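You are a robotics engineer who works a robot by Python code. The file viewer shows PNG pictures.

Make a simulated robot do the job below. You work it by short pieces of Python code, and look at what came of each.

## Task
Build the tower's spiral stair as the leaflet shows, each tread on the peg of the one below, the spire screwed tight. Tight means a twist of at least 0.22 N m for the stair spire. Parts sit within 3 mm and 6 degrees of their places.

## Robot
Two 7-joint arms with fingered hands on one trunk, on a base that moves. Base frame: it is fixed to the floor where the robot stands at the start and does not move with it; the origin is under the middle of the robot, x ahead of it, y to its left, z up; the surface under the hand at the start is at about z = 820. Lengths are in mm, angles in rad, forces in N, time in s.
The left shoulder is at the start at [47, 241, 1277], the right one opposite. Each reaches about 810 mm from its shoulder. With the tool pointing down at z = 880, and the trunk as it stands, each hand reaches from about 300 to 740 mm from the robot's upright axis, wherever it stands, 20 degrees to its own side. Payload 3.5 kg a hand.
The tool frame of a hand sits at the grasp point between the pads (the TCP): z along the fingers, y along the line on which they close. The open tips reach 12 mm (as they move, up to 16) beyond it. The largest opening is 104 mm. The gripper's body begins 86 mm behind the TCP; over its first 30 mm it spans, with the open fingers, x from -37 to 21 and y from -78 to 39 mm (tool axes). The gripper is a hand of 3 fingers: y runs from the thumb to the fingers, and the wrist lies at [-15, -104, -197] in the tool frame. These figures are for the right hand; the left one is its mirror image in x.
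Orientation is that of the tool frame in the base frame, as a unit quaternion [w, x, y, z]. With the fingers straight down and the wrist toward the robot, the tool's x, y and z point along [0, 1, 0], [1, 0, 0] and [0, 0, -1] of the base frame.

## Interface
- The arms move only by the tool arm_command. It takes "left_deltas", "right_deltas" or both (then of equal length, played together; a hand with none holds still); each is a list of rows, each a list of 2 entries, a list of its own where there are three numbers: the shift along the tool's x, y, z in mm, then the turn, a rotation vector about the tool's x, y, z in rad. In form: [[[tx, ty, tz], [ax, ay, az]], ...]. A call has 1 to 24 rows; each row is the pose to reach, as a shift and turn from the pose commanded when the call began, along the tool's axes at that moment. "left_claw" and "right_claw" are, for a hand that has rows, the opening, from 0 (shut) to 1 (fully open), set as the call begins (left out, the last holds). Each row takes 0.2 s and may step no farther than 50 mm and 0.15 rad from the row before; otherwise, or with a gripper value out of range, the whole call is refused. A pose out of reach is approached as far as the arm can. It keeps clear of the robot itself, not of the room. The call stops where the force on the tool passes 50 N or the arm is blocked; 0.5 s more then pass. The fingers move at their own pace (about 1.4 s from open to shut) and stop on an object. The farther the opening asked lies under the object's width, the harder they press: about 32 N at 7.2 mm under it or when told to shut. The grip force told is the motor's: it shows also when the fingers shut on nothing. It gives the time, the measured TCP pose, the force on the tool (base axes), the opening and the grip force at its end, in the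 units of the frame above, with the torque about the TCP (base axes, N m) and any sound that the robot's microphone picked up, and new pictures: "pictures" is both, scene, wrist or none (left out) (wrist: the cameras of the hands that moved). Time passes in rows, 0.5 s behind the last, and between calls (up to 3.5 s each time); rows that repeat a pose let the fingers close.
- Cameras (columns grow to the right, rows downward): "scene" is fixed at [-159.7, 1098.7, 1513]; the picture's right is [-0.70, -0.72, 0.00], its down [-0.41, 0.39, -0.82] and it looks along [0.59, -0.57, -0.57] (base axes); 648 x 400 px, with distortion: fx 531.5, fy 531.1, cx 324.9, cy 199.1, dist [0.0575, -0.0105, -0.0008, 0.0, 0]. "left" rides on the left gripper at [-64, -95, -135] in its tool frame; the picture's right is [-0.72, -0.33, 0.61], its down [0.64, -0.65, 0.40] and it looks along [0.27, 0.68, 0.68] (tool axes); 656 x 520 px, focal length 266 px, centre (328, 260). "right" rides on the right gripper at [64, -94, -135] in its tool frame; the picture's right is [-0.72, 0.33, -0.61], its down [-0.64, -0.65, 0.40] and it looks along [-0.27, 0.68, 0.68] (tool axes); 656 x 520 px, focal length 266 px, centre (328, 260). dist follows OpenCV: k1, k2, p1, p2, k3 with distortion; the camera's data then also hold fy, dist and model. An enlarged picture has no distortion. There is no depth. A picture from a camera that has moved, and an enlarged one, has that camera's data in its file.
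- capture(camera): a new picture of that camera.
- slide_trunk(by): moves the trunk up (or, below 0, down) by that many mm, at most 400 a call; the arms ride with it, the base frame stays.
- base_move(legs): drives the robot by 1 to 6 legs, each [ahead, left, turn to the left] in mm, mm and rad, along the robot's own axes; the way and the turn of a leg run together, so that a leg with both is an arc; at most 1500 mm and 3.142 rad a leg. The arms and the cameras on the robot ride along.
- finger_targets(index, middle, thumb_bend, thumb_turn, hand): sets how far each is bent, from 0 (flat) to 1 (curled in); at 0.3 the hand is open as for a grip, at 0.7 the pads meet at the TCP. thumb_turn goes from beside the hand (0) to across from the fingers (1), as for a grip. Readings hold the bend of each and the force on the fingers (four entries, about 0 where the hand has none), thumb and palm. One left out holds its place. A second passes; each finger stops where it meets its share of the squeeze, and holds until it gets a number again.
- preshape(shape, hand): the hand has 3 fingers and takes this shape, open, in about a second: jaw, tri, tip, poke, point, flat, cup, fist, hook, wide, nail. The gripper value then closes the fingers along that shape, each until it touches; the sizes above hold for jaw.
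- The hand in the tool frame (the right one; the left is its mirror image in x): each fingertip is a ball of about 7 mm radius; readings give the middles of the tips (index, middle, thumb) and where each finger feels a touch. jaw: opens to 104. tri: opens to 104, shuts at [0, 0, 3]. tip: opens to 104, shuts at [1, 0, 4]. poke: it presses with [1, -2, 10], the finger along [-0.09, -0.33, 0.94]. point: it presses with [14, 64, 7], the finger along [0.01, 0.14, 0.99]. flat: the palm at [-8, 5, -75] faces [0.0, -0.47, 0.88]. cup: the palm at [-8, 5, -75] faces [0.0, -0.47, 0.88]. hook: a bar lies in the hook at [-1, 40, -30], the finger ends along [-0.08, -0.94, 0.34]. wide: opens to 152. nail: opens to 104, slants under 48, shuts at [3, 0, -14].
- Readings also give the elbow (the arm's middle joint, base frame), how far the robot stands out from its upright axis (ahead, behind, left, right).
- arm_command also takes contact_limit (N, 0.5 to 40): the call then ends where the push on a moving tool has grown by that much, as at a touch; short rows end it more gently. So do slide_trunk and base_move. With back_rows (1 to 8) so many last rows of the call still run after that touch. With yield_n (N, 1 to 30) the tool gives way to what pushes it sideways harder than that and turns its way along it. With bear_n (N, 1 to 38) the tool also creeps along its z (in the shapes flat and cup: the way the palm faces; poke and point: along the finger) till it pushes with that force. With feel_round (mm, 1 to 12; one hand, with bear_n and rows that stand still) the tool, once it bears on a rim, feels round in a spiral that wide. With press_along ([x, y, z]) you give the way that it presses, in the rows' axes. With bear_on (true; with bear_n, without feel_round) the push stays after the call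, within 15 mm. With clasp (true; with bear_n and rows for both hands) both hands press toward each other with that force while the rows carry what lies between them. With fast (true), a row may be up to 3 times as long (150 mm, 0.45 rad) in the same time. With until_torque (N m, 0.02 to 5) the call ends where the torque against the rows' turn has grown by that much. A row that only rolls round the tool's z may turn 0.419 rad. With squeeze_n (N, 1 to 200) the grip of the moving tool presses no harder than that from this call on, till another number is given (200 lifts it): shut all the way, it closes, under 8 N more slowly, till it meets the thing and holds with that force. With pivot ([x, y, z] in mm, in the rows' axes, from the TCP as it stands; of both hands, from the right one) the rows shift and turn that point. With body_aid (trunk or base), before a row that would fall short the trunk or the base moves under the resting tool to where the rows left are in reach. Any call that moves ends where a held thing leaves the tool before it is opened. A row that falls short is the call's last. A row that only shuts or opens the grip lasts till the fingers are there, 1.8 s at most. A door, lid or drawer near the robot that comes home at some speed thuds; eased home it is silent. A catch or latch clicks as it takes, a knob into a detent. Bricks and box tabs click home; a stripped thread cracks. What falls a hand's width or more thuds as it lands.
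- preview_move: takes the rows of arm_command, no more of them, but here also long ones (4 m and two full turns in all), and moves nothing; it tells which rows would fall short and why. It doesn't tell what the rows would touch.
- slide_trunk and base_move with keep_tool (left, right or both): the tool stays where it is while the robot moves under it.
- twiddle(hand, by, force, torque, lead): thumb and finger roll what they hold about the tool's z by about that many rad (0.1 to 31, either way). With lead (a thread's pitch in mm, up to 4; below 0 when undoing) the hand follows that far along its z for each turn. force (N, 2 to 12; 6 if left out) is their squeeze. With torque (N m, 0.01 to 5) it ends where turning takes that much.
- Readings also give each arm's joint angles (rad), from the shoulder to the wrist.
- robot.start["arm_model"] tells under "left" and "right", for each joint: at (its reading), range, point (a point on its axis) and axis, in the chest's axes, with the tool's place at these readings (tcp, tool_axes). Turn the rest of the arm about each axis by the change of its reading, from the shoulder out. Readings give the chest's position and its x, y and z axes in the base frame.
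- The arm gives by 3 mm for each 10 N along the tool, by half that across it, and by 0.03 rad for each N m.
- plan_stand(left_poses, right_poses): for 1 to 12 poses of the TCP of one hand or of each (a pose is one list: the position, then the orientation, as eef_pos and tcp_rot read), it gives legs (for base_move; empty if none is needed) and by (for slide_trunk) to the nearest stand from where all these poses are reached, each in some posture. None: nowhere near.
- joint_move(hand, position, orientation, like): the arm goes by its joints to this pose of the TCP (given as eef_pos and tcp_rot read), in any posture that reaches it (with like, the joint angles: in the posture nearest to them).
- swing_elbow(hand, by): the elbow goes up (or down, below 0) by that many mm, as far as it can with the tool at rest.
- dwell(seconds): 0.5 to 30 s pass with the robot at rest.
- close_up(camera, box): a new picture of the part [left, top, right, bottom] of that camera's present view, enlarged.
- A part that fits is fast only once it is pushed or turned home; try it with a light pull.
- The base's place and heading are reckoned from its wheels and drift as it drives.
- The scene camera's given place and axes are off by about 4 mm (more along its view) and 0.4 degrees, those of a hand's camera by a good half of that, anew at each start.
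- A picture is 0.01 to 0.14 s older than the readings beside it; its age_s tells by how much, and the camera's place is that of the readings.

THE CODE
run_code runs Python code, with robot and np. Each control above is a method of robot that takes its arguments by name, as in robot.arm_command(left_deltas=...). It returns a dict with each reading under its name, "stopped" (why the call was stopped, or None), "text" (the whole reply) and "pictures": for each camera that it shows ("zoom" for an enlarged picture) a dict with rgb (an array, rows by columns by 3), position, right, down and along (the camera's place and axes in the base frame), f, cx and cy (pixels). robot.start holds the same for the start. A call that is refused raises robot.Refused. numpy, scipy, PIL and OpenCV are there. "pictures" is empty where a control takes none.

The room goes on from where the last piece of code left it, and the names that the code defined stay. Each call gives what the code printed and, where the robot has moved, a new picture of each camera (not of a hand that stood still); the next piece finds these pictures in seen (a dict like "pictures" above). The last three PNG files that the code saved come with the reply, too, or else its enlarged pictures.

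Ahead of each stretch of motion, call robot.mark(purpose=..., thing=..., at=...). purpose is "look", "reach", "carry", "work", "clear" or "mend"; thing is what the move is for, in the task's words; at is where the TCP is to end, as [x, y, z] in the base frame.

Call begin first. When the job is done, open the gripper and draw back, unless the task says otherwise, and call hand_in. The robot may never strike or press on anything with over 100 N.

Request:
begin()

```text
The code runs in /workdir/runs/start0.
clock: 0.0
left_eef_pos: [318.9, 395.5, 1050.4]
left_tcp_rot: [0.0, 0.707, 0.707, 0.0]
left_wrist_force: [0.5, -0.7, -0.1]
left_ft_torque: [-0.03, 0.03, -0.01]
left_opening: 103.7
left_gripper_force: 0.0
left_shape: jaw
left_bend: [0.3, 0.3, 0.3, 0.97]
left_finger forces: [0.0, 0.0, 0.0, 0.0, 0.0, 0.0]
left_fingertips: [[-5.9, 58.0, 2.9], [10.7, 59.0, 4.4], [-0.6, -58.4, 1.9]]
left_joint angles: [-0.553, 0.955, 0.81, 2.492, 1.051, -1.408, 0.415]
left_elbow: [-28.1, 499.9, 1141.8]
right_eef_pos: [467.9, 8.7, 1063.5]
right_tcp_rot: [-0.001, 0.707, 0.707, 0.0]
right_wrist_force: [0.3, 0.2, 0.3]
right_ft_torque: [0.05, 0.01, 0.02]
right_opening: 103.8
right_gripper_force: 0.0
right_shape: jaw
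right_bend: [0.3, 0.3, 0.3, 0.97]
right_finger forces: [0.1, 0.0, 0.0, 0.1, 0.0, 0.0]
right_fingertips: [[6.1, 57.6, 2.4], [-11.2, 59.6, 4.1], [0.3, -59.1, 2.5]]
right_joint angles: [0.796, -0.134, -0.728, 1.859, -0.056, -2.004, 0.712]
right_elbow: [259.0, -180.9, 1069.1]
trunk travel left (down, up): [-373.0, 381.0]
robot x, y, heading: [0.3, -1.3, -0.001]
stands out: [544.0, 240.0, 572.0, 300.0]
chest position: [27.8, 1.4, 1279.3]
chest axes: [[0.9971, 0.0, -0.0765], [0.0, 1.0, 0.0], [0.0765, 0.0, 0.9971]]
at 0 s; pictures: scene, right, left
```

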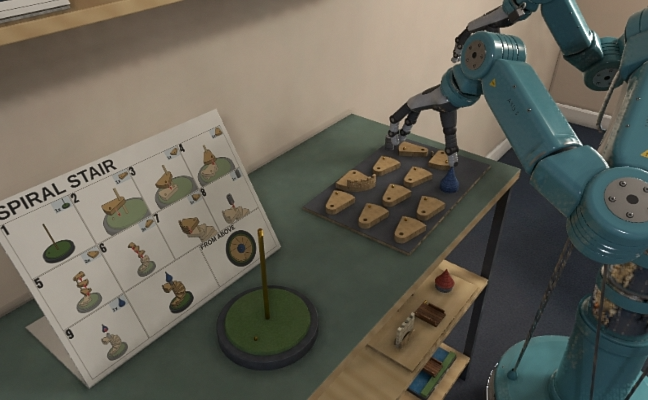

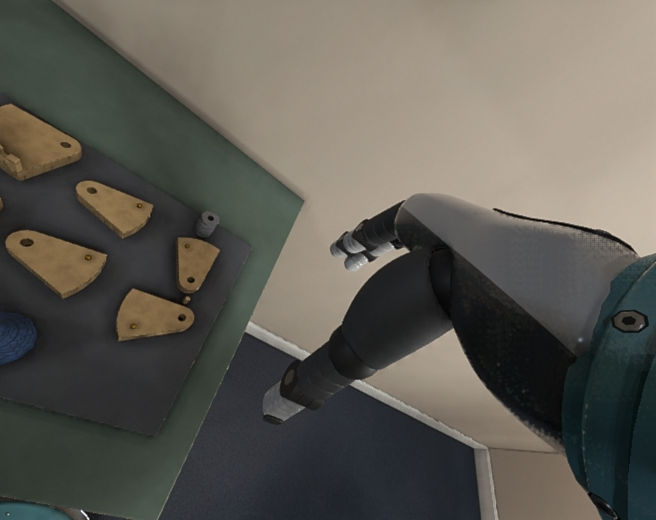

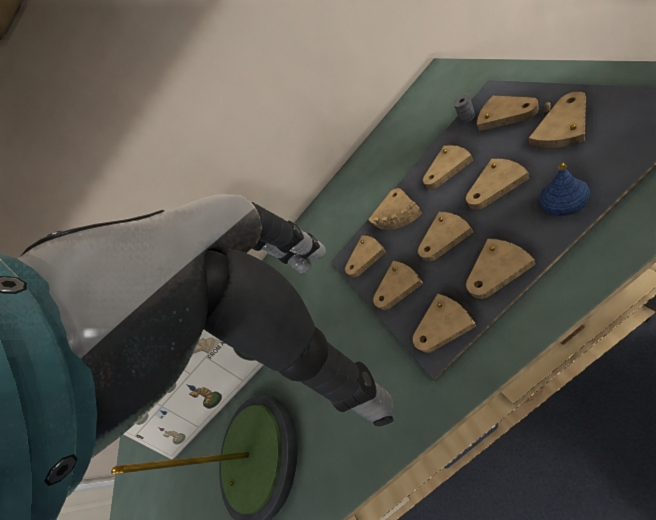

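```python
import numpy as np, cv2
from PIL import Image
print(robot.start.keys())
print(robot.start['arm_model'])
for k,p in robot.start['pictures'].items():
    print(k,{a:(b if a!='rgb' else b.shape) for a,b in p.items()})
def save(img,name): Image.fromarray(img).save(name)
r=robot.close_up(camera='scene',box=[0,105,290,395])
print(r['text'])
z=r['pictures']['zoom']; print(z['rgb'].shape)
save(z['rgb'],'a.png')
r=robot.close_up(camera='scene',box=[0,165,150,300]);save(r['pictures']['zoom']['rgb'],'b.png')
r=robot.close_up(camera='scene',box=[130,110,280,280]);save(r['pictures']['zoom']['rgb'],'c.png')
```

```text
dict_keys(['stopped', 'text', 'clock', 'left_eef_pos', 'left_tcp_rot', 'left_wrist_force', 'left_ft_torque', 'left_opening', 'left_gripper_force', 'left_shape', 'left_bend', 'left_finger forces', 'left_fingertips', 'left_joint angles', 'left_elbow', 'right_eef_pos', 'right_tcp_rot', 'right_wrist_force', 'right_ft_torque', 'right_opening', 'right_gripper_force', 'right_shape', 'right_bend', 'right_finger forces', 'right_fingertips', 'right_joint angles', 'right_elbow', 'trunk travel left (down, up)', 'robot x, y, heading', 'stands out', 'chest position', 'chest axes', 'pictures', 'arm_model'])
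{'left': {'at': [-0.55397, 0.95487, 0.80931, 2.4932, 1.05016, -1.40866, 0.41521], 'range': [[-1.15192, 2.96706], [-0.40143, 2.56563], [-2.56563, 2.56563], [0.03491, 2.51327], [-2.86234, 2.86234], [-2.00713, 2.00713], [-3.00197, 3.00197]], 'point': [[20.0, 173.5, 0.0], [20.0, 240.5, 0.0], [-7.5, 314.4, -44.5], [-45.9, 498.7, -144.2], [39.3, 487.0, -107.1], [187.8, 411.6, -17.0], [224.1, 411.6, -58.3]], 'axis': [[0.0, -1.0, 0.0], [0.8505, 0.0, -0.526], [0.3039, -0.8162, 0.4914], [0.3193, -0.3986, -0.8597], [-0.7843, 0.398, -0.4759], [-0.3026, -0.9151, -0.2666], [-0.6611, 0.0, 0.7503]], 'slides': [False, False, False, False, False, False, False], 'tcp': [307.0, 396.5, -205.7], 'tool_axes': [[0.0, 1.0, -0.0001], [0.9971, 0.0, 0.0765], [0.0765, -0.0001, -0.9971]]}, 'right': {'at': [0.79657, -0.13491, -0.7271, 1.85895, -0.05585, -2.00399, 0.71157], 'range': [[-1.15192, 2.96706], [-0.40143, 2.56563], [-2.56563, 2.56563], [0.03491, 2.51327], [-2.86234, 2.86234], [-2.00713, 2.00713], [-3.00197, 3.00197]], 'point': [[20.0, -173.5, 0.0], [20.0, -240.5, 0.0], [84.1, -228.3, -62.7], [246.8, -181.0, -191.8], [291.3, -119.1, -137.5], [336.4, -6.8, 8.1], [372.8, -6.8, -33.2]], 'axis': [[0.0, -1.0, 0.0], [-0.6991, 0.0, -0.715], [0.7085, 0.1345, -0.6928], [0.5366, -0.7403, 0.405], [0.2382, 0.5933, 0.769], [0.4905, -0.7568, 0.432], [0.6609, 0.0, -0.7505]], 'slides': [False, False, False, False, False, False, False], 'tcp': [455.6, 8.3, -180.7], 'tool_axes': [[-0.0006, 1.0, -0.0005], [0.9971, 0.0006, 0.0761], [0.0761, -0.0005, -0.9971]]}}
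scene {'position': array([-159.7, 1098.7, 1513. ]), 'right': array([-0.6961, -0.718 ,  0.    ]), 'down': array([-0.4072,  0.3948, -0.8236]), 'along': array([ 0.5913, -0.5733, -0.5671]), 'f': 531.5, 'cx': 324.9, 'cy': 199.1, 'fy': 531.1, 'dist': array([ 0.0575, -0.0105, -0.0008,  0.    ,  0.    ]), 'model': 'radial', 'age_s': 0.04, 'rgb': (400, 648, 3)}
right {'position': array([ 373.8,   71.7, 1199.3]), 'right': array([ 0.3277, -0.7172,  0.615 ]), 'down': array([-0.652 , -0.6427, -0.4023]), 'along': array([ 0.6838, -0.2691, -0.6783]), 'f': 266.0, 'cx': 328.0, 'cy': 260.0, 'age_s': 0.049, 'rgb': (520, 656, 3)}
left {'position': array([ 222.8,  333. , 1185.3]), 'right': array([-0.3265, -0.7189, -0.6137]), 'down': array([-0.6526,  0.6411, -0.4039]), 'along': array([ 0.6837,  0.2686, -0.6785]), 'f': 266.0, 'cx': 328.0, 'cy': 260.0, 'age_s': 0.037, 'rgb': (520, 656, 3)}
1.38 times; it has an f, cx and cy of its own
(398, 648, 3)
at 0 s; pictures: a.png, b.png, c.png
```

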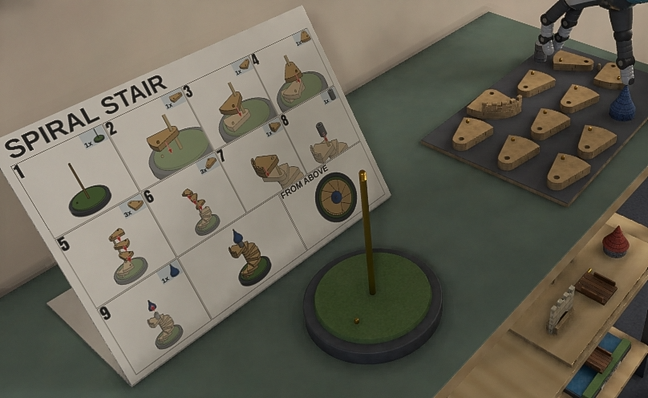

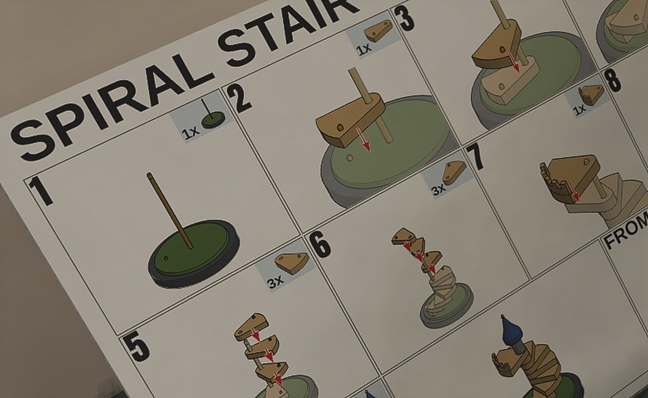

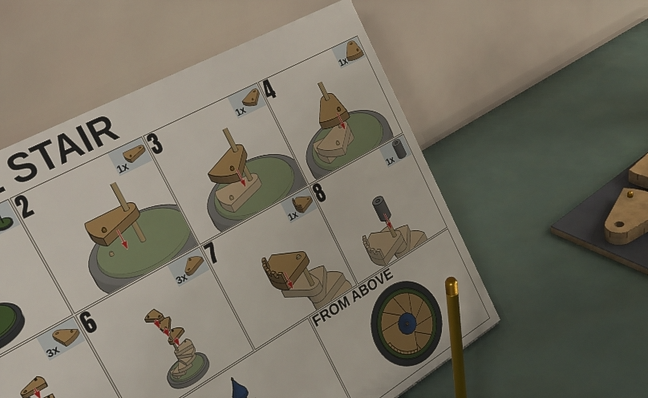

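```python
def zoom(cam,box):
    r=robot.close_up(camera=cam,box=[float(b) for b in box]); return r['pictures']['zoom']
def proj(c,P):
    P=np.atleast_2d(np.array(P,float)); d=P-c['position']
    x=d@c['right']; y=d@c['down']; zz=d@c['along']
    a=x/zz;b=y/zz
    if 'dist' in c and c.get('dist') is not None and np.any(c['dist']):
        k1,k2,p1,p2,k3=c['dist']; r2=a*a+b*b; s=1+k1*r2+k2*r2*r2+k3*r2**3
        a,b=a*s+2*p1*a*b+p2*(r2+2*a*a), b*s+p1*(r2+2*b*b)+2*p2*a*b
    return np.stack([c['cx']+c['f']*a, c['cy']+c.get('fy',c['f'])*b],-1)
def ray(c,uv):
    u,v=uv; a=(u-c['cx'])/c['f']; b=(v-c['cy'])/c.get('fy',c['f'])
    if 'dist' in c and c.get('dist') is not None and np.any(c['dist']):
        a,b=cv2.undistortPoints(np.array([[[a,b]]]),np.eye(3),np.array(c['dist'],float))[0,0]
    d=a*c['right']+b*c['down']+c['along']; return d/np.linalg.norm(d)
def hit(c,uv,z):
    d=ray(c,uv); return c['position']+d*(z-c['position'][2])/d[2]
def tri(obs):
    A=np.zeros((3,3));b=np.zeros(3)
    for c,uv in obs:
        d=ray(c,uv);M=np.eye(3)-np.outer(d,d);A+=M;b+=M@c['position']
    P=np.linalg.solve(A,b)
    return P,[np.round(np.linalg.norm(np.cross(P-c['position'],ray(c,uv))),1) for c,uv in obs]
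S0=robot.start['pictures']
z=zoom('scene',[0,165,108,232]); print({a:(b if a!='rgb' else b.shape) for a,b in z.items()})
tiles=[]
for y in range(105,395,55):
    for x in range(0,290,92):
        tiles.append(zoom('scene',[x,min(y,333),x+108,min(y,333)+66.6]))
# leaflet plane homography via scene corners
sc=S0['scene']
def planeview(tiles,O,U,V,W,H):
    jj,ii=np.meshgrid(np.arange(W),np.arange(H))
    P=O+jj.reshape(-1,1)*U+ii.reshape(-1,1)*V
    out=np.zeros((H,W,3),np.float32);wt=np.zeros((H,W),np.float32)
    for t in tiles:
        uv=proj(t,P).reshape(H,W,2).astype(np.float32);h,w=t['rgb'].shape[:2]
        m=np.clip(np.minimum(np.minimum(uv[...,0],w-1-uv[...,0]),np.minimum(uv[...,1],h-1-uv[...,1])),0,30)
        im=cv2.remap(t['rgb'],uv[...,0],uv[...,1],cv2.INTER_CUBIC)
        out+=im*m[...,None];wt+=m
    return (out/np.maximum(wt,1e-6)[...,None]).astype(np.uint8)
BL=hit(sc,(90,387),820);BR=hit(sc,(283,246),820)
print(BL,BR)
u=(BR-BL)/np.linalg.norm(BR-BL)
d=ray(sc,(217,108)); t=((BR-sc['position'])@u)/(d@u); TR=sc['position']+t*d; print(TR)
W=1600;L=np.linalg.norm(BR-BL);Hh=np.linalg.norm(TR-BR);H=int(W*Hh/L)
img=planeview(tiles,BL+TR-BR,(BR-BL)/W,(BR-TR)/H,W,H)
img=np.clip(img.astype(float)*1.5,0,255).astype(np.uint8)
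save(img,'a.png');save(cv2.resize(img[H//8:H*3//4,:W//2],None,fx=1.6,fy=1.6),'b.png');save(cv2.resize(img[H//8:,W//2:],None,fx=1.4,fy=1.4),'c.png')
```

```text
{'position': array([-159.7, 1098.7, 1513. ]), 'right': array([-0.6961, -0.718 ,  0.    ]), 'down': array([-0.4072,  0.3948, -0.8236]), 'along': array([ 0.5913, -0.5733, -0.5671]), 'f': 3182.1, 'cx': 1921.4, 'cy': 201.9, 'age_s': 0.04, 'rgb': (398, 648, 3)}
[450.64745972 998.46630718 820.        ] [501.24823077 576.73316682 820.        ]
[ 654.75640987  595.15152545 1079.66062112]
at 0 s; pictures: a.png, b.png, c.png
```

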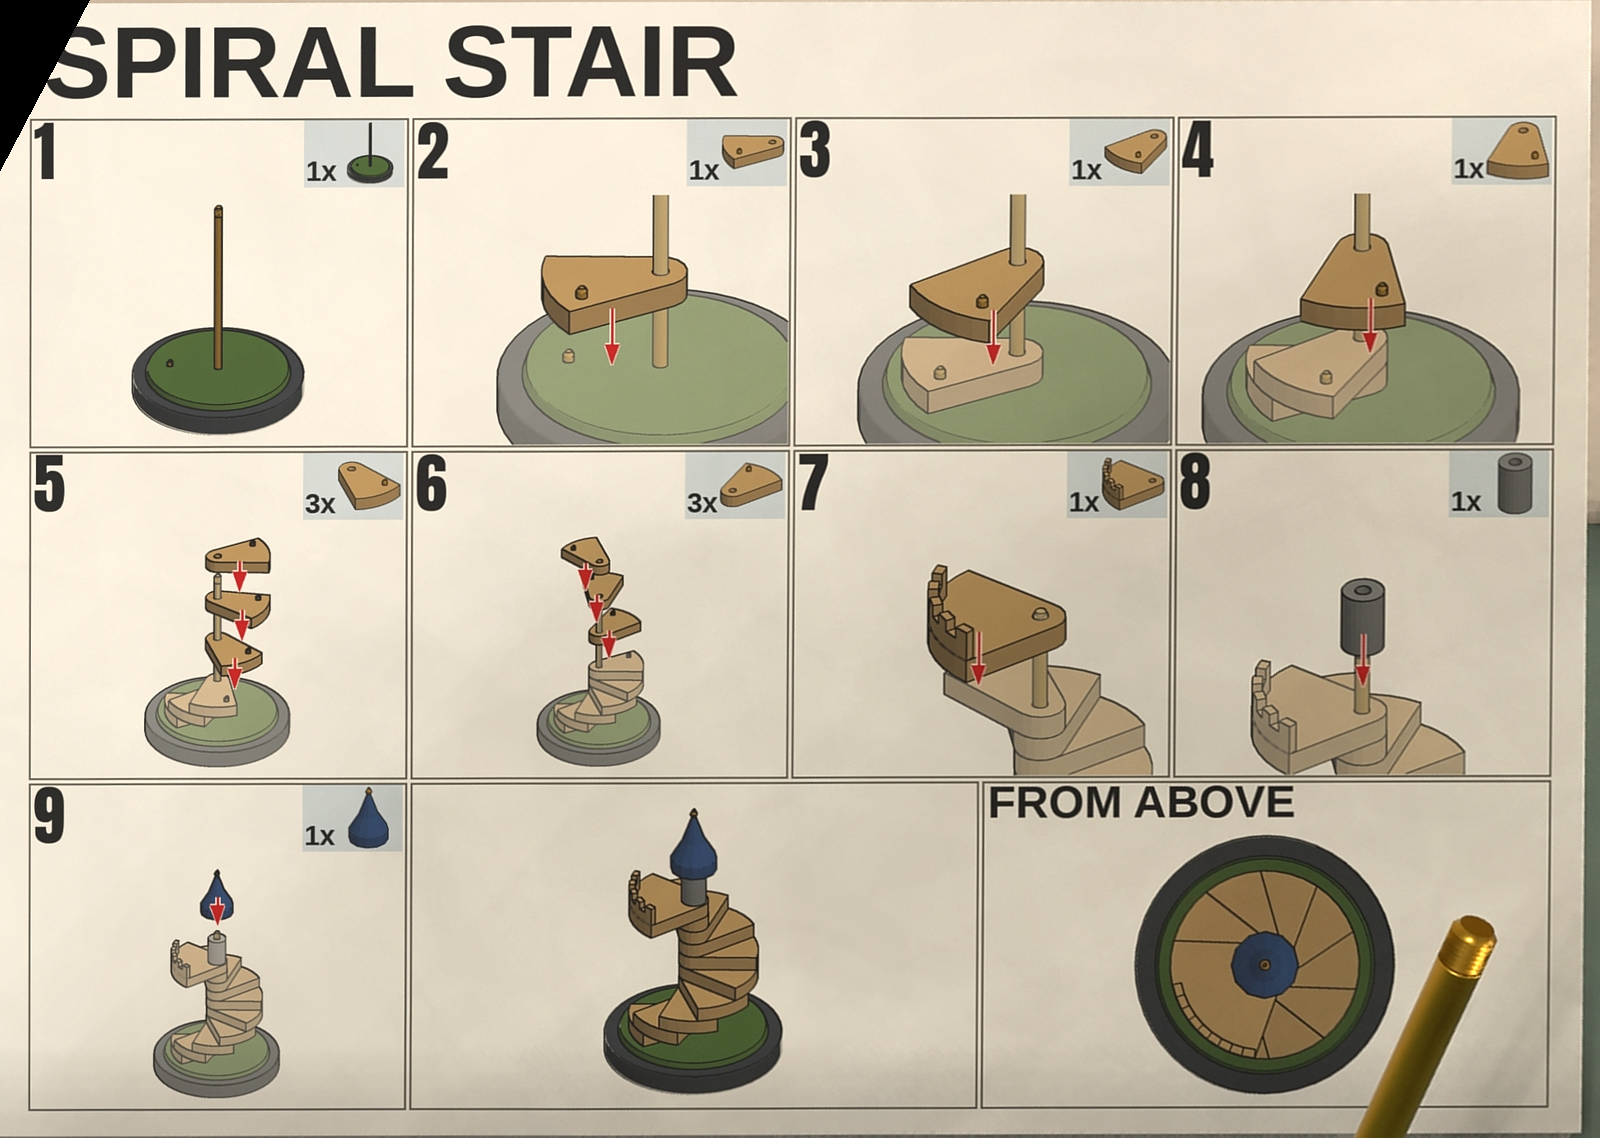

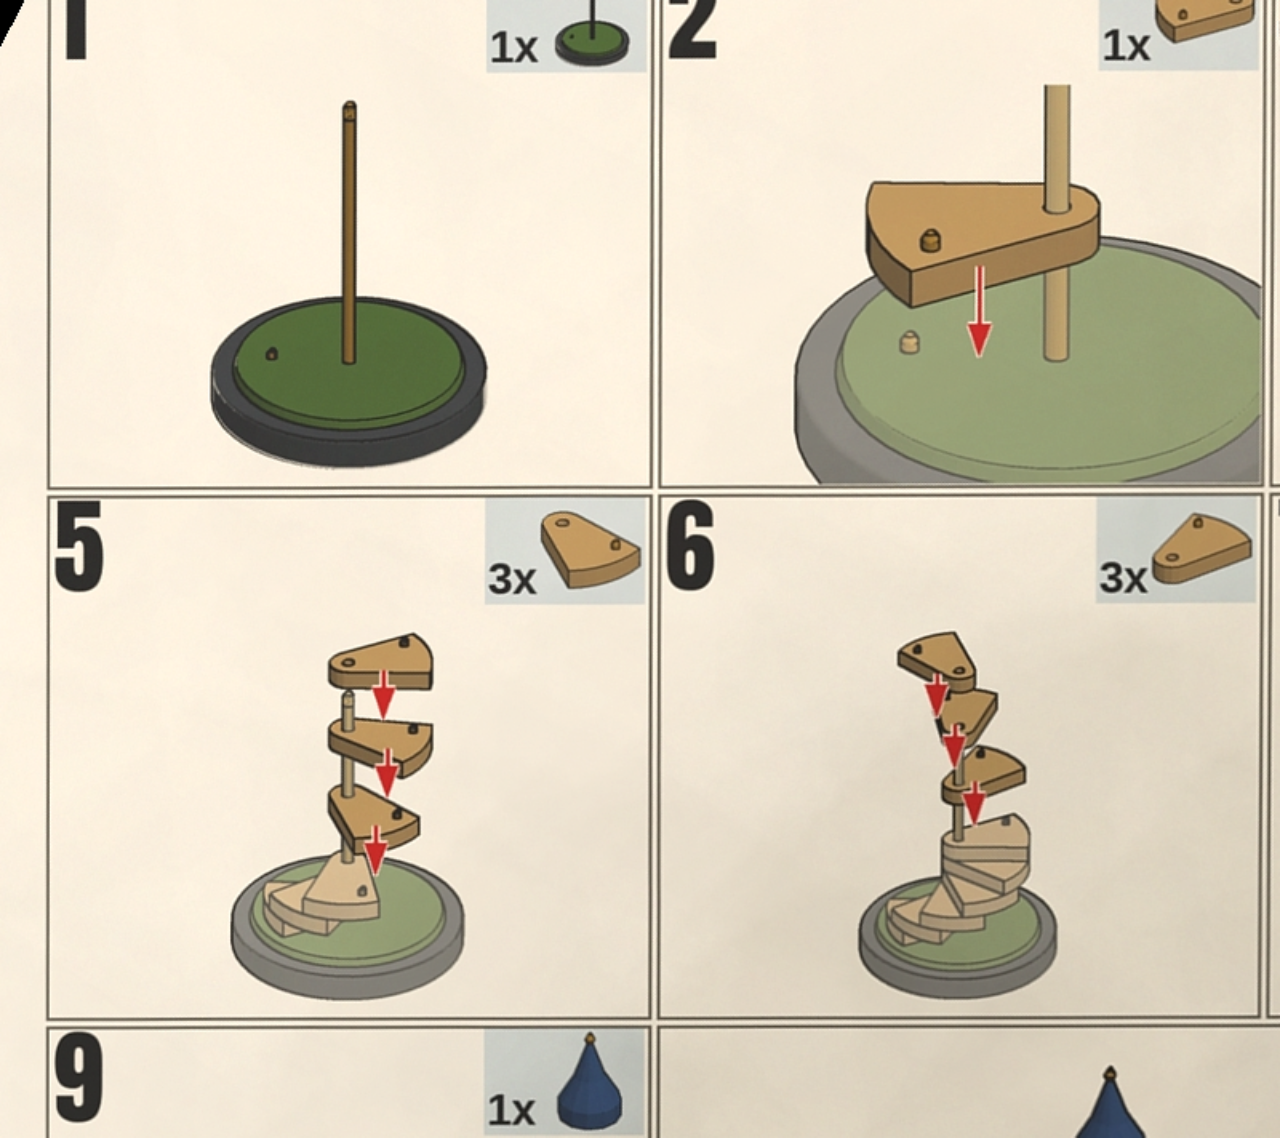

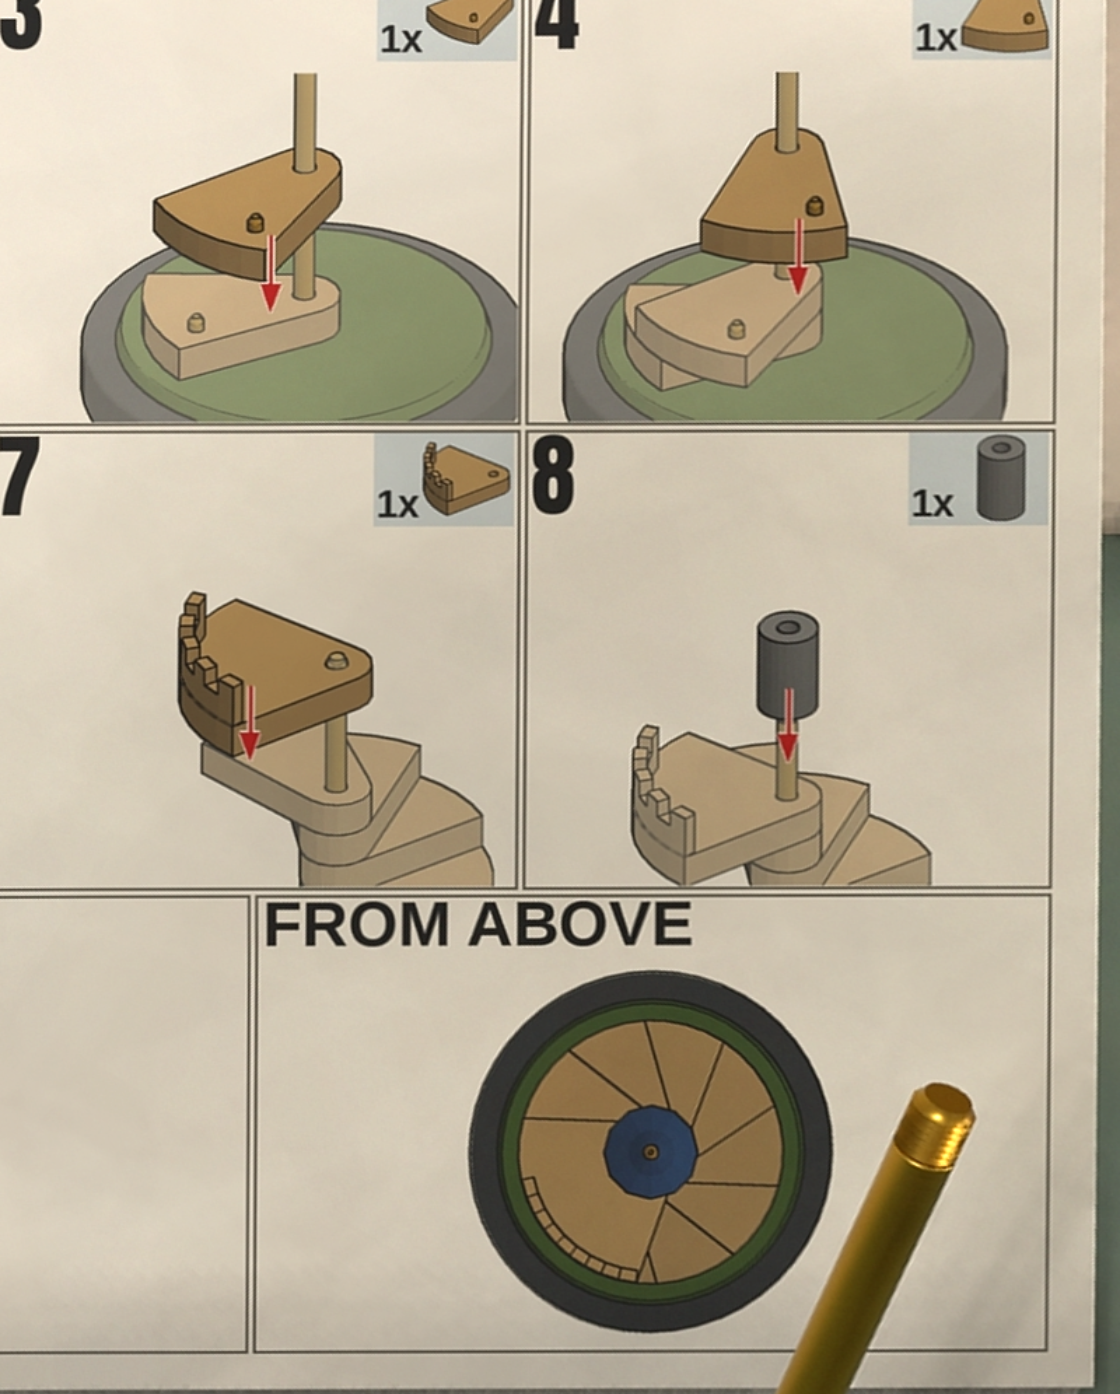

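```python
def mosaic(cam,box,scale=None):
    # tiles at about 5x
    c=robot.capture(camera=cam)['pictures'][cam]; h,w=c['rgb'].shape[:2]
    bw,bh=w/5.5,h/5.5; T=[]
    xs=np.arange(box[0],box[2]-bw*0.15,bw*0.85); ys=np.arange(box[1],box[3]-bh*0.15,bh*0.85)
    for y in ys:
        for x in xs:
            x_=min(x,w-bw);y_=min(y,h-bh)
            T.append(zoom(cam,[x_,y_,x_+bw,y_+bh]))
    return T
def camview(T,c,box,s):
    W=int((box[2]-box[0])*s);H=int((box[3]-box[1])*s)
    O=c['position']+1000*(c['along']+(box[0]-c['cx'])/c['f']*c['right']+(box[1]-c['cy'])/c['f']*c['down'])
    img=planeview(T,O,1000*c['right']/c['f']/s,1000*c['down']/c['f']/s,W,H)
    return dict(rgb=img,position=c['position'],right=c['right'],down=c['down'],along=c['along'],f=c['f']*s,cx=(c['cx']-box[0])*s,cy=(c['cy']-box[1])*s)
def br(img,g=1.5): return np.clip(img.astype(float)*g,0,255).astype(np.uint8)
TS=mosaic('scene',[295,125,505,260]); VS=camview(TS,S0['scene'],[295,125,505,260],6); save(br(VS['rgb']),'a.png')
TL=mosaic('left',[325,70,640,380]); VL=camview(TL,S0['left'],[325,70,640,380],4); save(br(VL['rgb']),'b.png')
TR_=mosaic('right',[0,85,260,400]); VR=camview(TR_,S0['right'],[0,85,260,400],4); save(br(VR['rgb']),'c.png')
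```

```text
at 0 s; pictures: a.png, b.png, c.png
```

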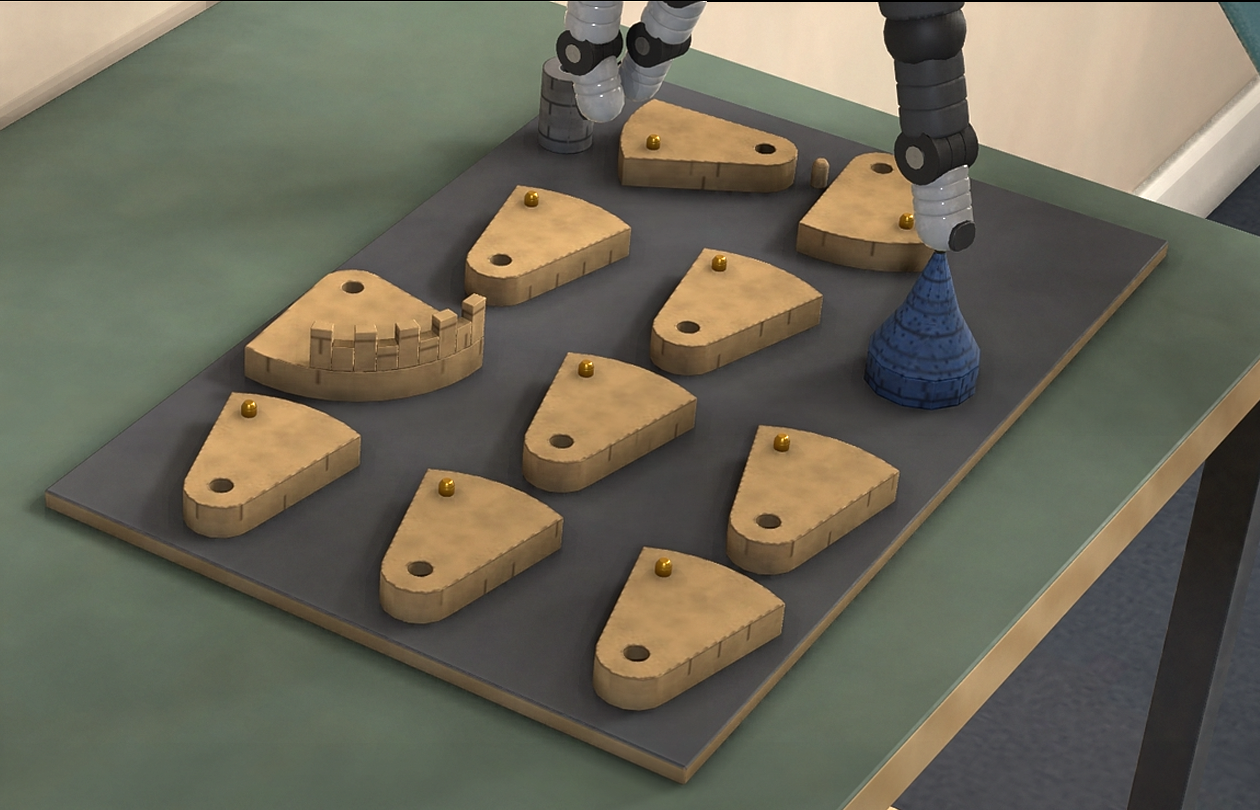

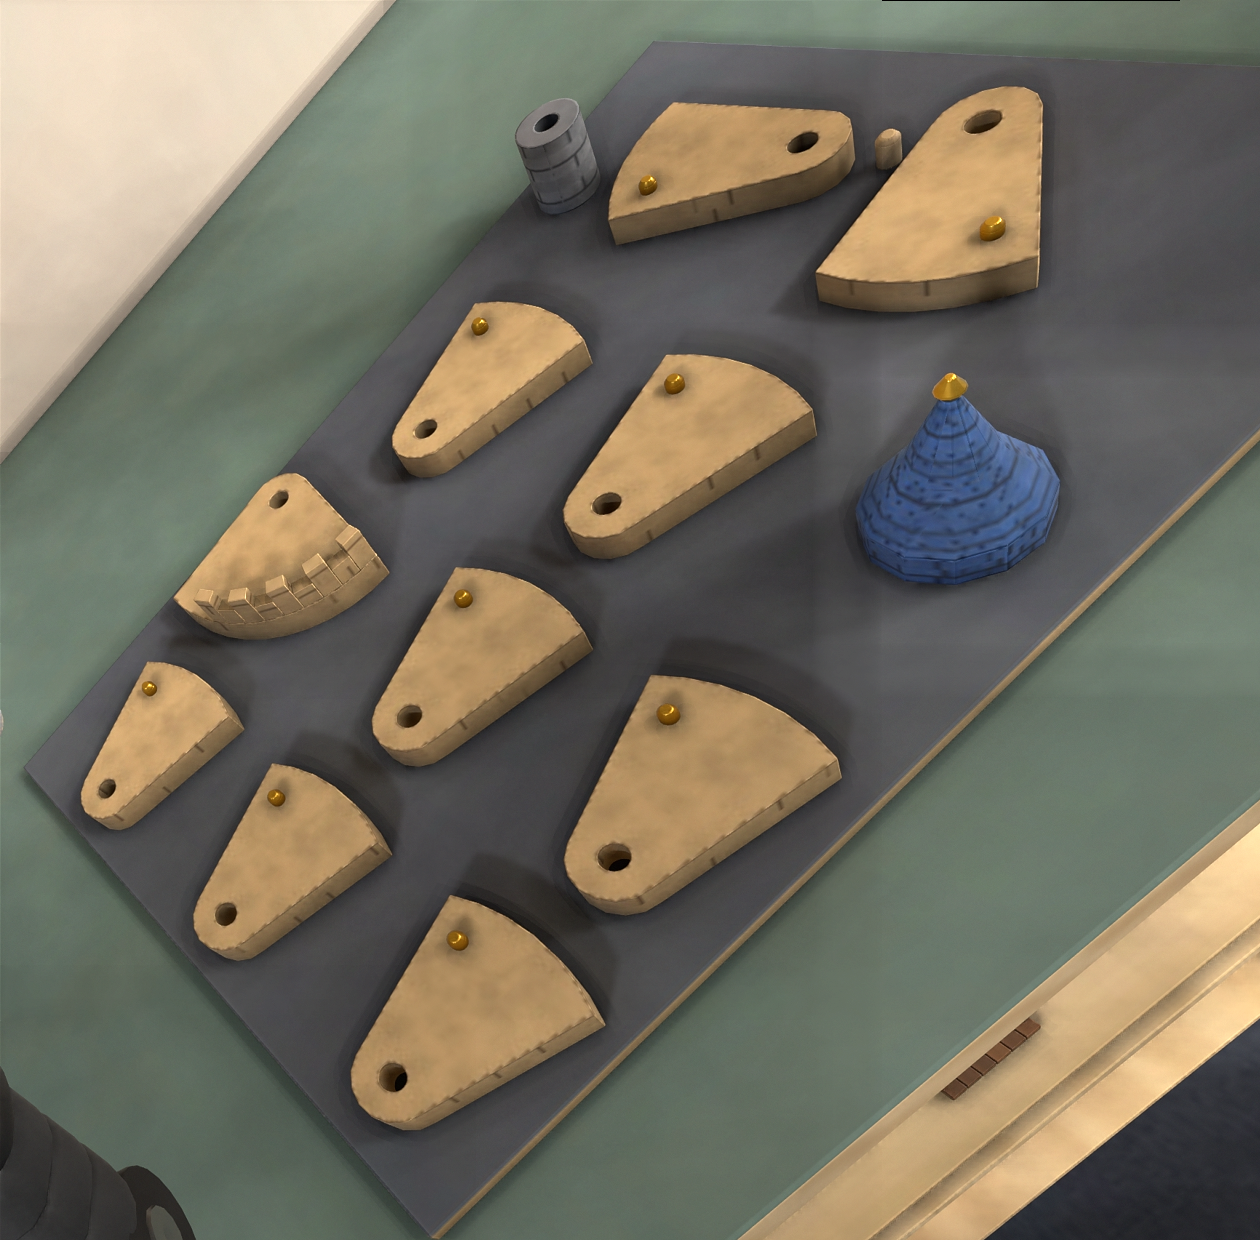

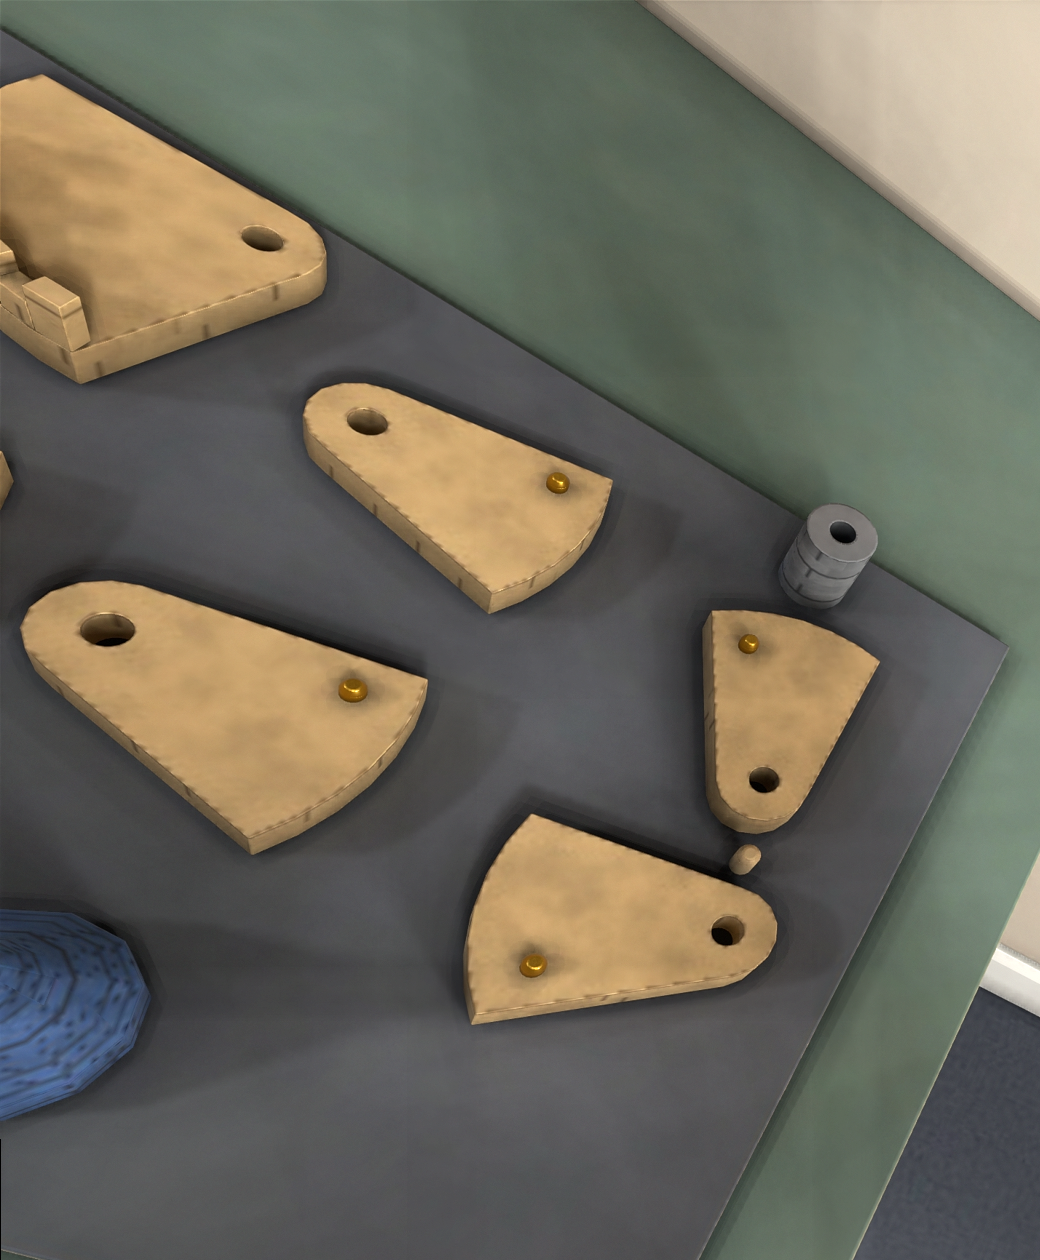

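```python
TS2=mosaic('scene',[205,215,335,380]); VS2=camview(TS2,S0['scene'],[205,215,335,380],6); save(br(VS2['rgb']),'a.png')
TL2=mosaic('left',[100,385,310,520]); VL2=camview(TL2,S0['left'],[100,385,310,520],6); save(br(VL2['rgb']),'b.png')
TS3=mosaic('scene',[350,250,500,400]); VS3=camview(TS3,S0['scene'],[350,250,500,400],6); save(br(VS3['rgb']),'c.png')
```

```text
at 0 s; pictures: a.png, b.png, c.png
```

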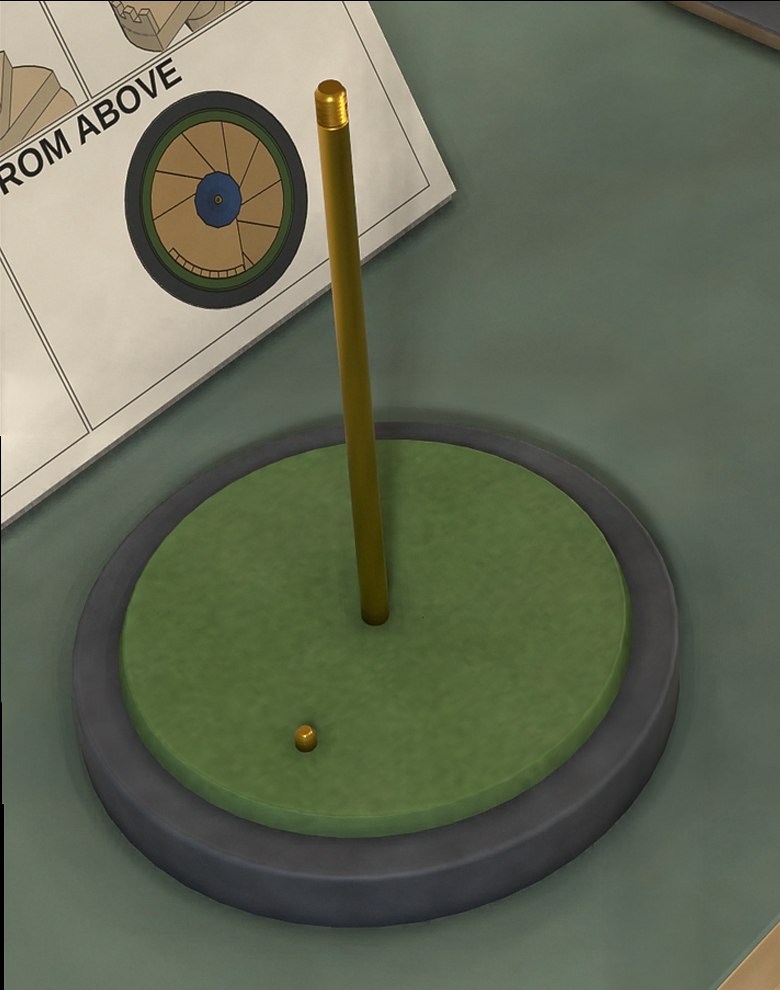

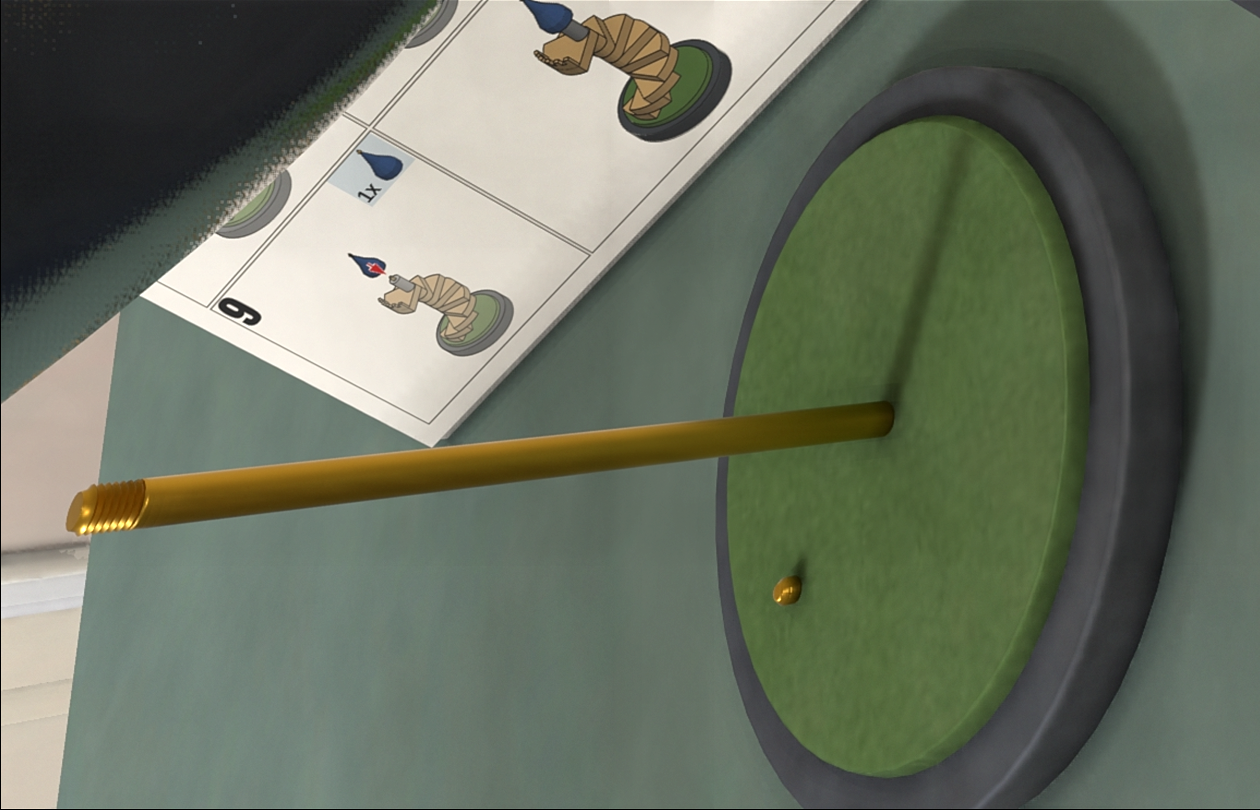

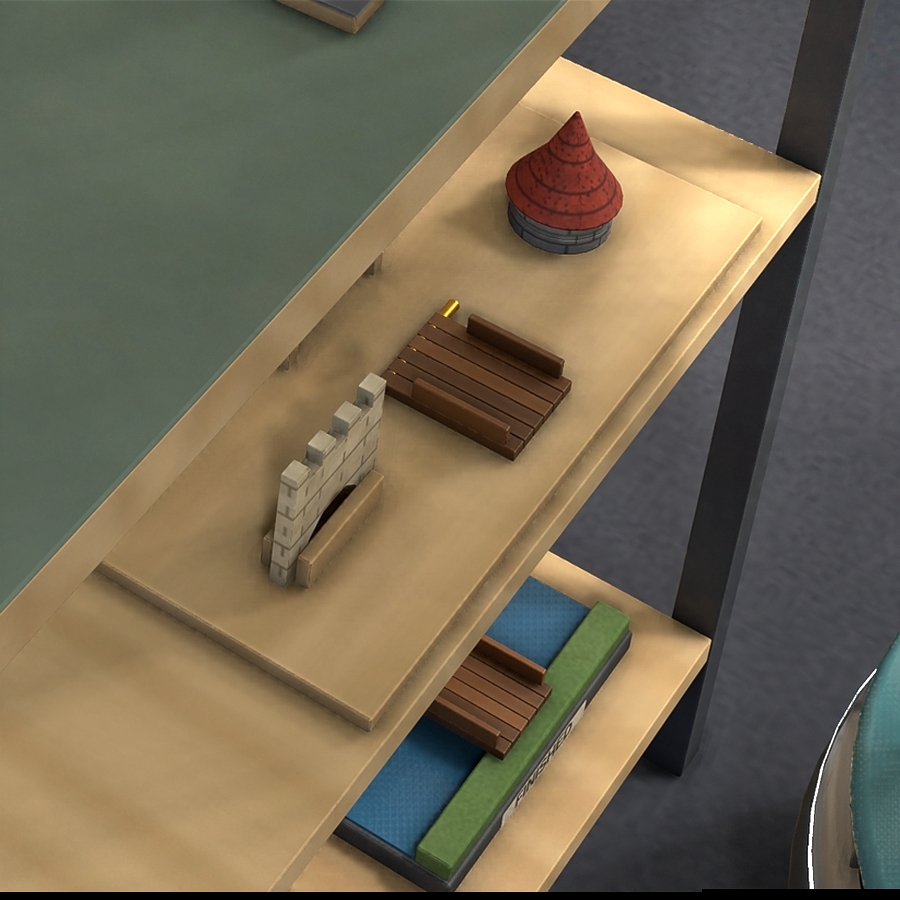

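```python
from scipy.optimize import least_squares
from scipy.spatial.transform import Rotation as Rot
np.set_printoptions(precision=2,suppress=True,linewidth=160)
V={'S':VS,'L':VL,'R':VR,'S2':VS2,'L2':VL2}
OB={
'1h':dict(S=(636,653),L=(392,1077)),'1p':dict(S=(663,564),L=(457,939)),'1A':dict(S=(643,547),L=(450,895)),'1B':dict(S=(784,604),L=(600,1012)),
'2h':dict(S=(420,568),L=(226,914)),'2p':dict(S=(446,484),L=(276,796)),'2A':dict(S=(428,469),L=(272,764)),'2B':dict(S=(563,518),L=(383,841)),
'3h':dict(S=(220,485),L=(106,788)),'3p':dict(S=(249,406),L=(149,687)),'3A':dict(S=(232,392),L=(148,662)),'3B':dict(S=(360,437),L=(233,715)),
'4h':dict(S=(768,521),L=(614,856)),'4p':dict(S=(781,439),L=(668,713)),'4A':dict(S=(759,425),L=(650,675)),'4B':dict(S=(898,472),L=(837,757)),
'5h':dict(S=(561,441),L=(409,715)),'5p':dict(S=(586,365),L=(463,597)),'5A':dict(S=(568,352),L=(455,568)),'5B':dict(S=(696,397),L=(584,630)),
'6h':dict(S=(688,327),L=(607,503),R=(107,629)),'6p':dict(S=(719,260),L=(674,382),R=(353,688)),'6A':dict(S=(704,248),L=(665,355),R=(427,680)),'6B':dict(S=(822,295),L=(813,411),R=(248,838)),
'7h':dict(S=(500,259),L=(426,428),R=(367,421)),'7p':dict(S=(531,197),L=(480,325),R=(558,482)),'7A':dict(S=(517,185),L=(475,303),R=(612,481)),'7B':dict(S=(630,228),L=(585,341),R=(489,594)),
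'8h':dict(S=(765,148),L=(803,142),R=(763,779)),'8p':dict(S=(653,140),L=(648,183),R=(749,643)),'8A':dict(S=(622,158),L=(610,218),R=(712,611)),'8B':dict(S=(655,100),L=(673,103),R=(879,661)),
'9h':dict(S=(882,168),L=(983,121),R=(728,930)),'9p':dict(S=(906,218),L=(993,226),R=(534,964)),'9A':dict(L=(1038,256),R=(476,1014)),'9B':dict(S=(797,226),L=(817,273),R=(532,814)),
'Lh':dict(S=(352,287),L=(279,498),R=(263,238)),'LB':dict(S=(245,347),L=(174,597),R=(42,75)),
'sl':dict(L=(547,122),R=(842,531)),'pin':dict(S=(821,160),L=(891,133),R=(752,851)),
'rodT':dict(S2=(331,87),L2=(76,511)),'rodB':dict(S2=(375,617),L2=(886,418)),'bp':dict(S2=(305,735),L2=(784,590)),
'mat1':dict(S=(47,492),L=(23,768)),'mat2':dict(S=(686,768),L=(436,1236)),'mat3':dict(L=(652,42),R=(1008,648)),
'6Bb':dict(S=(821,322),L=(816,435),R=(253,854)),'7Bb':dict(S=(629,255),L=(592,362),R=(492,613)),'8Ab':dict(S=(622,185),L=(616,244)),'9Bb':dict(S=(797,253),L=(818,300)),
}
def adj(c,p):
    R=Rot.from_rotvec(p[3:6]).as_matrix(); d=dict(c); d['position']=c['position']+p[:3]
    for k in('right','down','along'): d[k]=R@c[k]
    return d
names=list(OB); P0=np.array([tri([(V[k],uv) for k,uv in OB[n].items()])[0] for n in names])
ci={'S':0,'S2':0,'L':1,'L2':1,'R':2}
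flat=[i for i,n in enumerate(names) if len(n)==2 and n[1] in 'hAB']
def res(x):
    cp=x[:18].reshape(3,6);P=x[18:].reshape(-1,3);r=[]
    C={k:adj(V[k],cp[ci[k]]) for k in V}
    for n,p in zip(names,P):
        for k,uv in OB[n].items(): r+=list((proj(C[k],p)[0]-uv)/1.0)
    r+=list(cp[0,:3]/4)+list(cp[0,3:]/0.006)
    for j in(1,2): r+=list(cp[j,:3]/2)+list(cp[j,3:]/0.004)
    r+=list((P[flat,2]-P[flat,2].mean())/0.15)
    r+=list((P[names.index('rodT'),:2]-P[names.index('rodB'),:2])/0.3)
    return np.array(r)
s=least_squares(res,np.r_[np.zeros(18),P0.ravel()],loss='soft_l1')
cp=s.x[:18].reshape(3,6);PT=dict(zip(names,s.x[18:].reshape(-1,3)))
print(cp[:,:3],np.degrees(cp[:,3:]),np.std(s.fun))
for n,p0 in zip(names,P0): print(n,PT[n],p0)
for i in '123456789':
    h=PT[i+'h'];o=[]
    for k in 'ABp':
        d=PT[i+k]-h;o+=[np.hypot(*d[:2]),np.degrees(np.arctan2(d[1],d[0]))]
    print(i,np.array(o),o[1]-o[3],o[5]-(o[1]+o[3])/2)
d=PT['bp']-PT['rodB'];print(np.hypot(*d[:2]),np.degrees(np.arctan2(d[1],d[0])))
```

```text
[[-1.07 -0.13  3.5 ]
 [ 0.88 -0.84  0.2 ]
 [-0.57  0.88 -0.95]] [[-0.03  0.12  0.51]
 [-0.16  0.15 -0.09]
 [-0.31  0.12 -0.09]] 0.7415918867151711
1h [347.85 398.88 843.37] [343.77 399.53 845.8 ]
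1p [370.45 356.58 847.  ] [366.03 357.5  849.46]
1A [385.07 349.74 843.33] [380.3  350.76 846.12]
1B [330.05 338.44 843.26] [327.02 339.15 843.14]
2h [430.75 416.77 843.36] [425.19 417.28 847.37]
2p [455.78 375.74 846.69] [449.47 376.71 850.96]
2A [470.25 369.93 843.35] [463.38 371.1  848.22]
2B [415.82 356.15 843.28] [411.11 356.89 845.61]
3h [515.54 432.47 843.35] [508.2  432.81 848.55]
3p [541.31 391.94 846.56] [532.89 392.84 852.17]
3A [556.06 386.48 843.33] [547.17 387.53 849.28]
3B [502.29 371.72 843.27] [495.77 372.11 846.61]
4h [364.33 305.08 843.34] [359.73 306.37 845.69]
4p [389.18 264.99 847.44] [383.99 266.93 850.37]
4A [404.62 258.78 843.35] [398.53 261.15 847.28]
4B [350.88 244.88 843.3 ] [346.92 245.87 843.75]
5h [448.77 320.5  843.34] [442.02 322.33 848.02]
5p [471.69 279.08 847.27] [463.86 281.84 852.67]
5A [486.64 272.54 843.36] [477.8  275.84 849.78]
5B [432.39 260.91 843.34] [425.66 263.58 847.9 ]
6h [466.2  224.33 843.37] [463.48 224.89 844.97]
6p [485.8  180.49 846.74] [482.94 181.13 848.28]
6A [499.71 172.42 843.32] [496.75 173.13 844.98]
6B [444.17 166.72 843.31] [441.85 167.31 843.76]
7h [550.81 239.76 843.39] [546.89 240.19 846.57]
7p [571.87 196.62 846.23] [567.67 197.31 849.28]
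7A [586.12 189.11 843.32] [581.68 189.88 846.53]
7B [530.24 181.64 843.33] [526.97 182.35 845.43]
8h [533.7   88.52 843.4 ] [529.91  89.76 845.86]
8p [567.65 122.22 846.66] [563.5  123.32 849.36]
8A [570.49 137.9  843.31] [566.79 138.9  845.61]
8B [595.14  88.38 843.32] [590.02  89.89 846.57]
9h [489.24  65.67 843.37] [486.44  66.39 844.28]
9p [453.39  98.06 846.98] [451.22  98.44 847.02]
9A [437.47  99.74 843.32] [439.06 100.91 841.38]
9B [485.59 127.47 843.23] [483.5  127.98 842.61]
Lh [577.64 298.48 843.36] [573.39 298.5  846.94]
LB [575.81 360.04 843.28] [571.78 359.84 846.64]
sl [612.74 126.35 866.25] [615.42 127.83 865.04]
pin [512.9   75.76 841.6 ] [509.85  76.71 842.81]
rodT [ 353.88  739.4  1033.52] [ 350.59  737.38 1034.96]
rodB [353.86 739.59 846.47] [350.89 738.38 849.32]
bp [330.97 781.42 850.14] [328.3  780.06 852.96]
mat1 [571.2  467.84 829.07] [563.17 467.68 834.8 ]
mat2 [307.75 418.12 828.26] [304.71 418.72 829.48]
mat3 [648.58  55.98 828.43] [651.67  57.13 826.81]
6Bb [444.38 166.44 830.23] [441.71 167.   831.17]
7Bb [531.73 180.81 829.63] [527.96 181.53 832.16]
8Ab [570.16 138.33 830.23] [555.39 147.4  840.74]
9Bb [486.08 127.43 829.13] [474.99 134.7  837.03]
1 [  61.65  -52.86   63.01 -106.41   47.96  -61.89] 53.5485089301857 17.746951825353385
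2 [  61.27  -49.86   62.43 -103.84   48.06  -58.61] 53.977494461425835 18.238882320284347
3 [  61.29  -48.62   62.18 -102.31   48.03  -57.56] 53.687548294526835 17.911193834143354
4 [  61.38  -48.97   61.69 -102.59   47.18  -58.21] 53.626883798954964 17.5711784221835
5 [  61.1   -51.7    61.8  -105.37   47.34  -61.04] 53.66194288564634 17.494951636244245
6 [  61.79  -57.16   61.68 -110.92   48.03  -65.91] 53.7582323565625 18.12816749679024
7 [  61.74  -55.13   61.66 -109.49   48.    -63.98] 54.36902102993204 18.326268569694967
8 [61.58 53.32 61.44 -0.13 47.84 44.79] 53.44704212076303 18.197667625012386
9 [ 61.97 146.65  61.91  93.37  48.31 137.9 ] 53.27269673991198 17.890561997858185
47.68519582033724 118.6814577854094
at 0 s; pictures: none, as the robot has not moved
```

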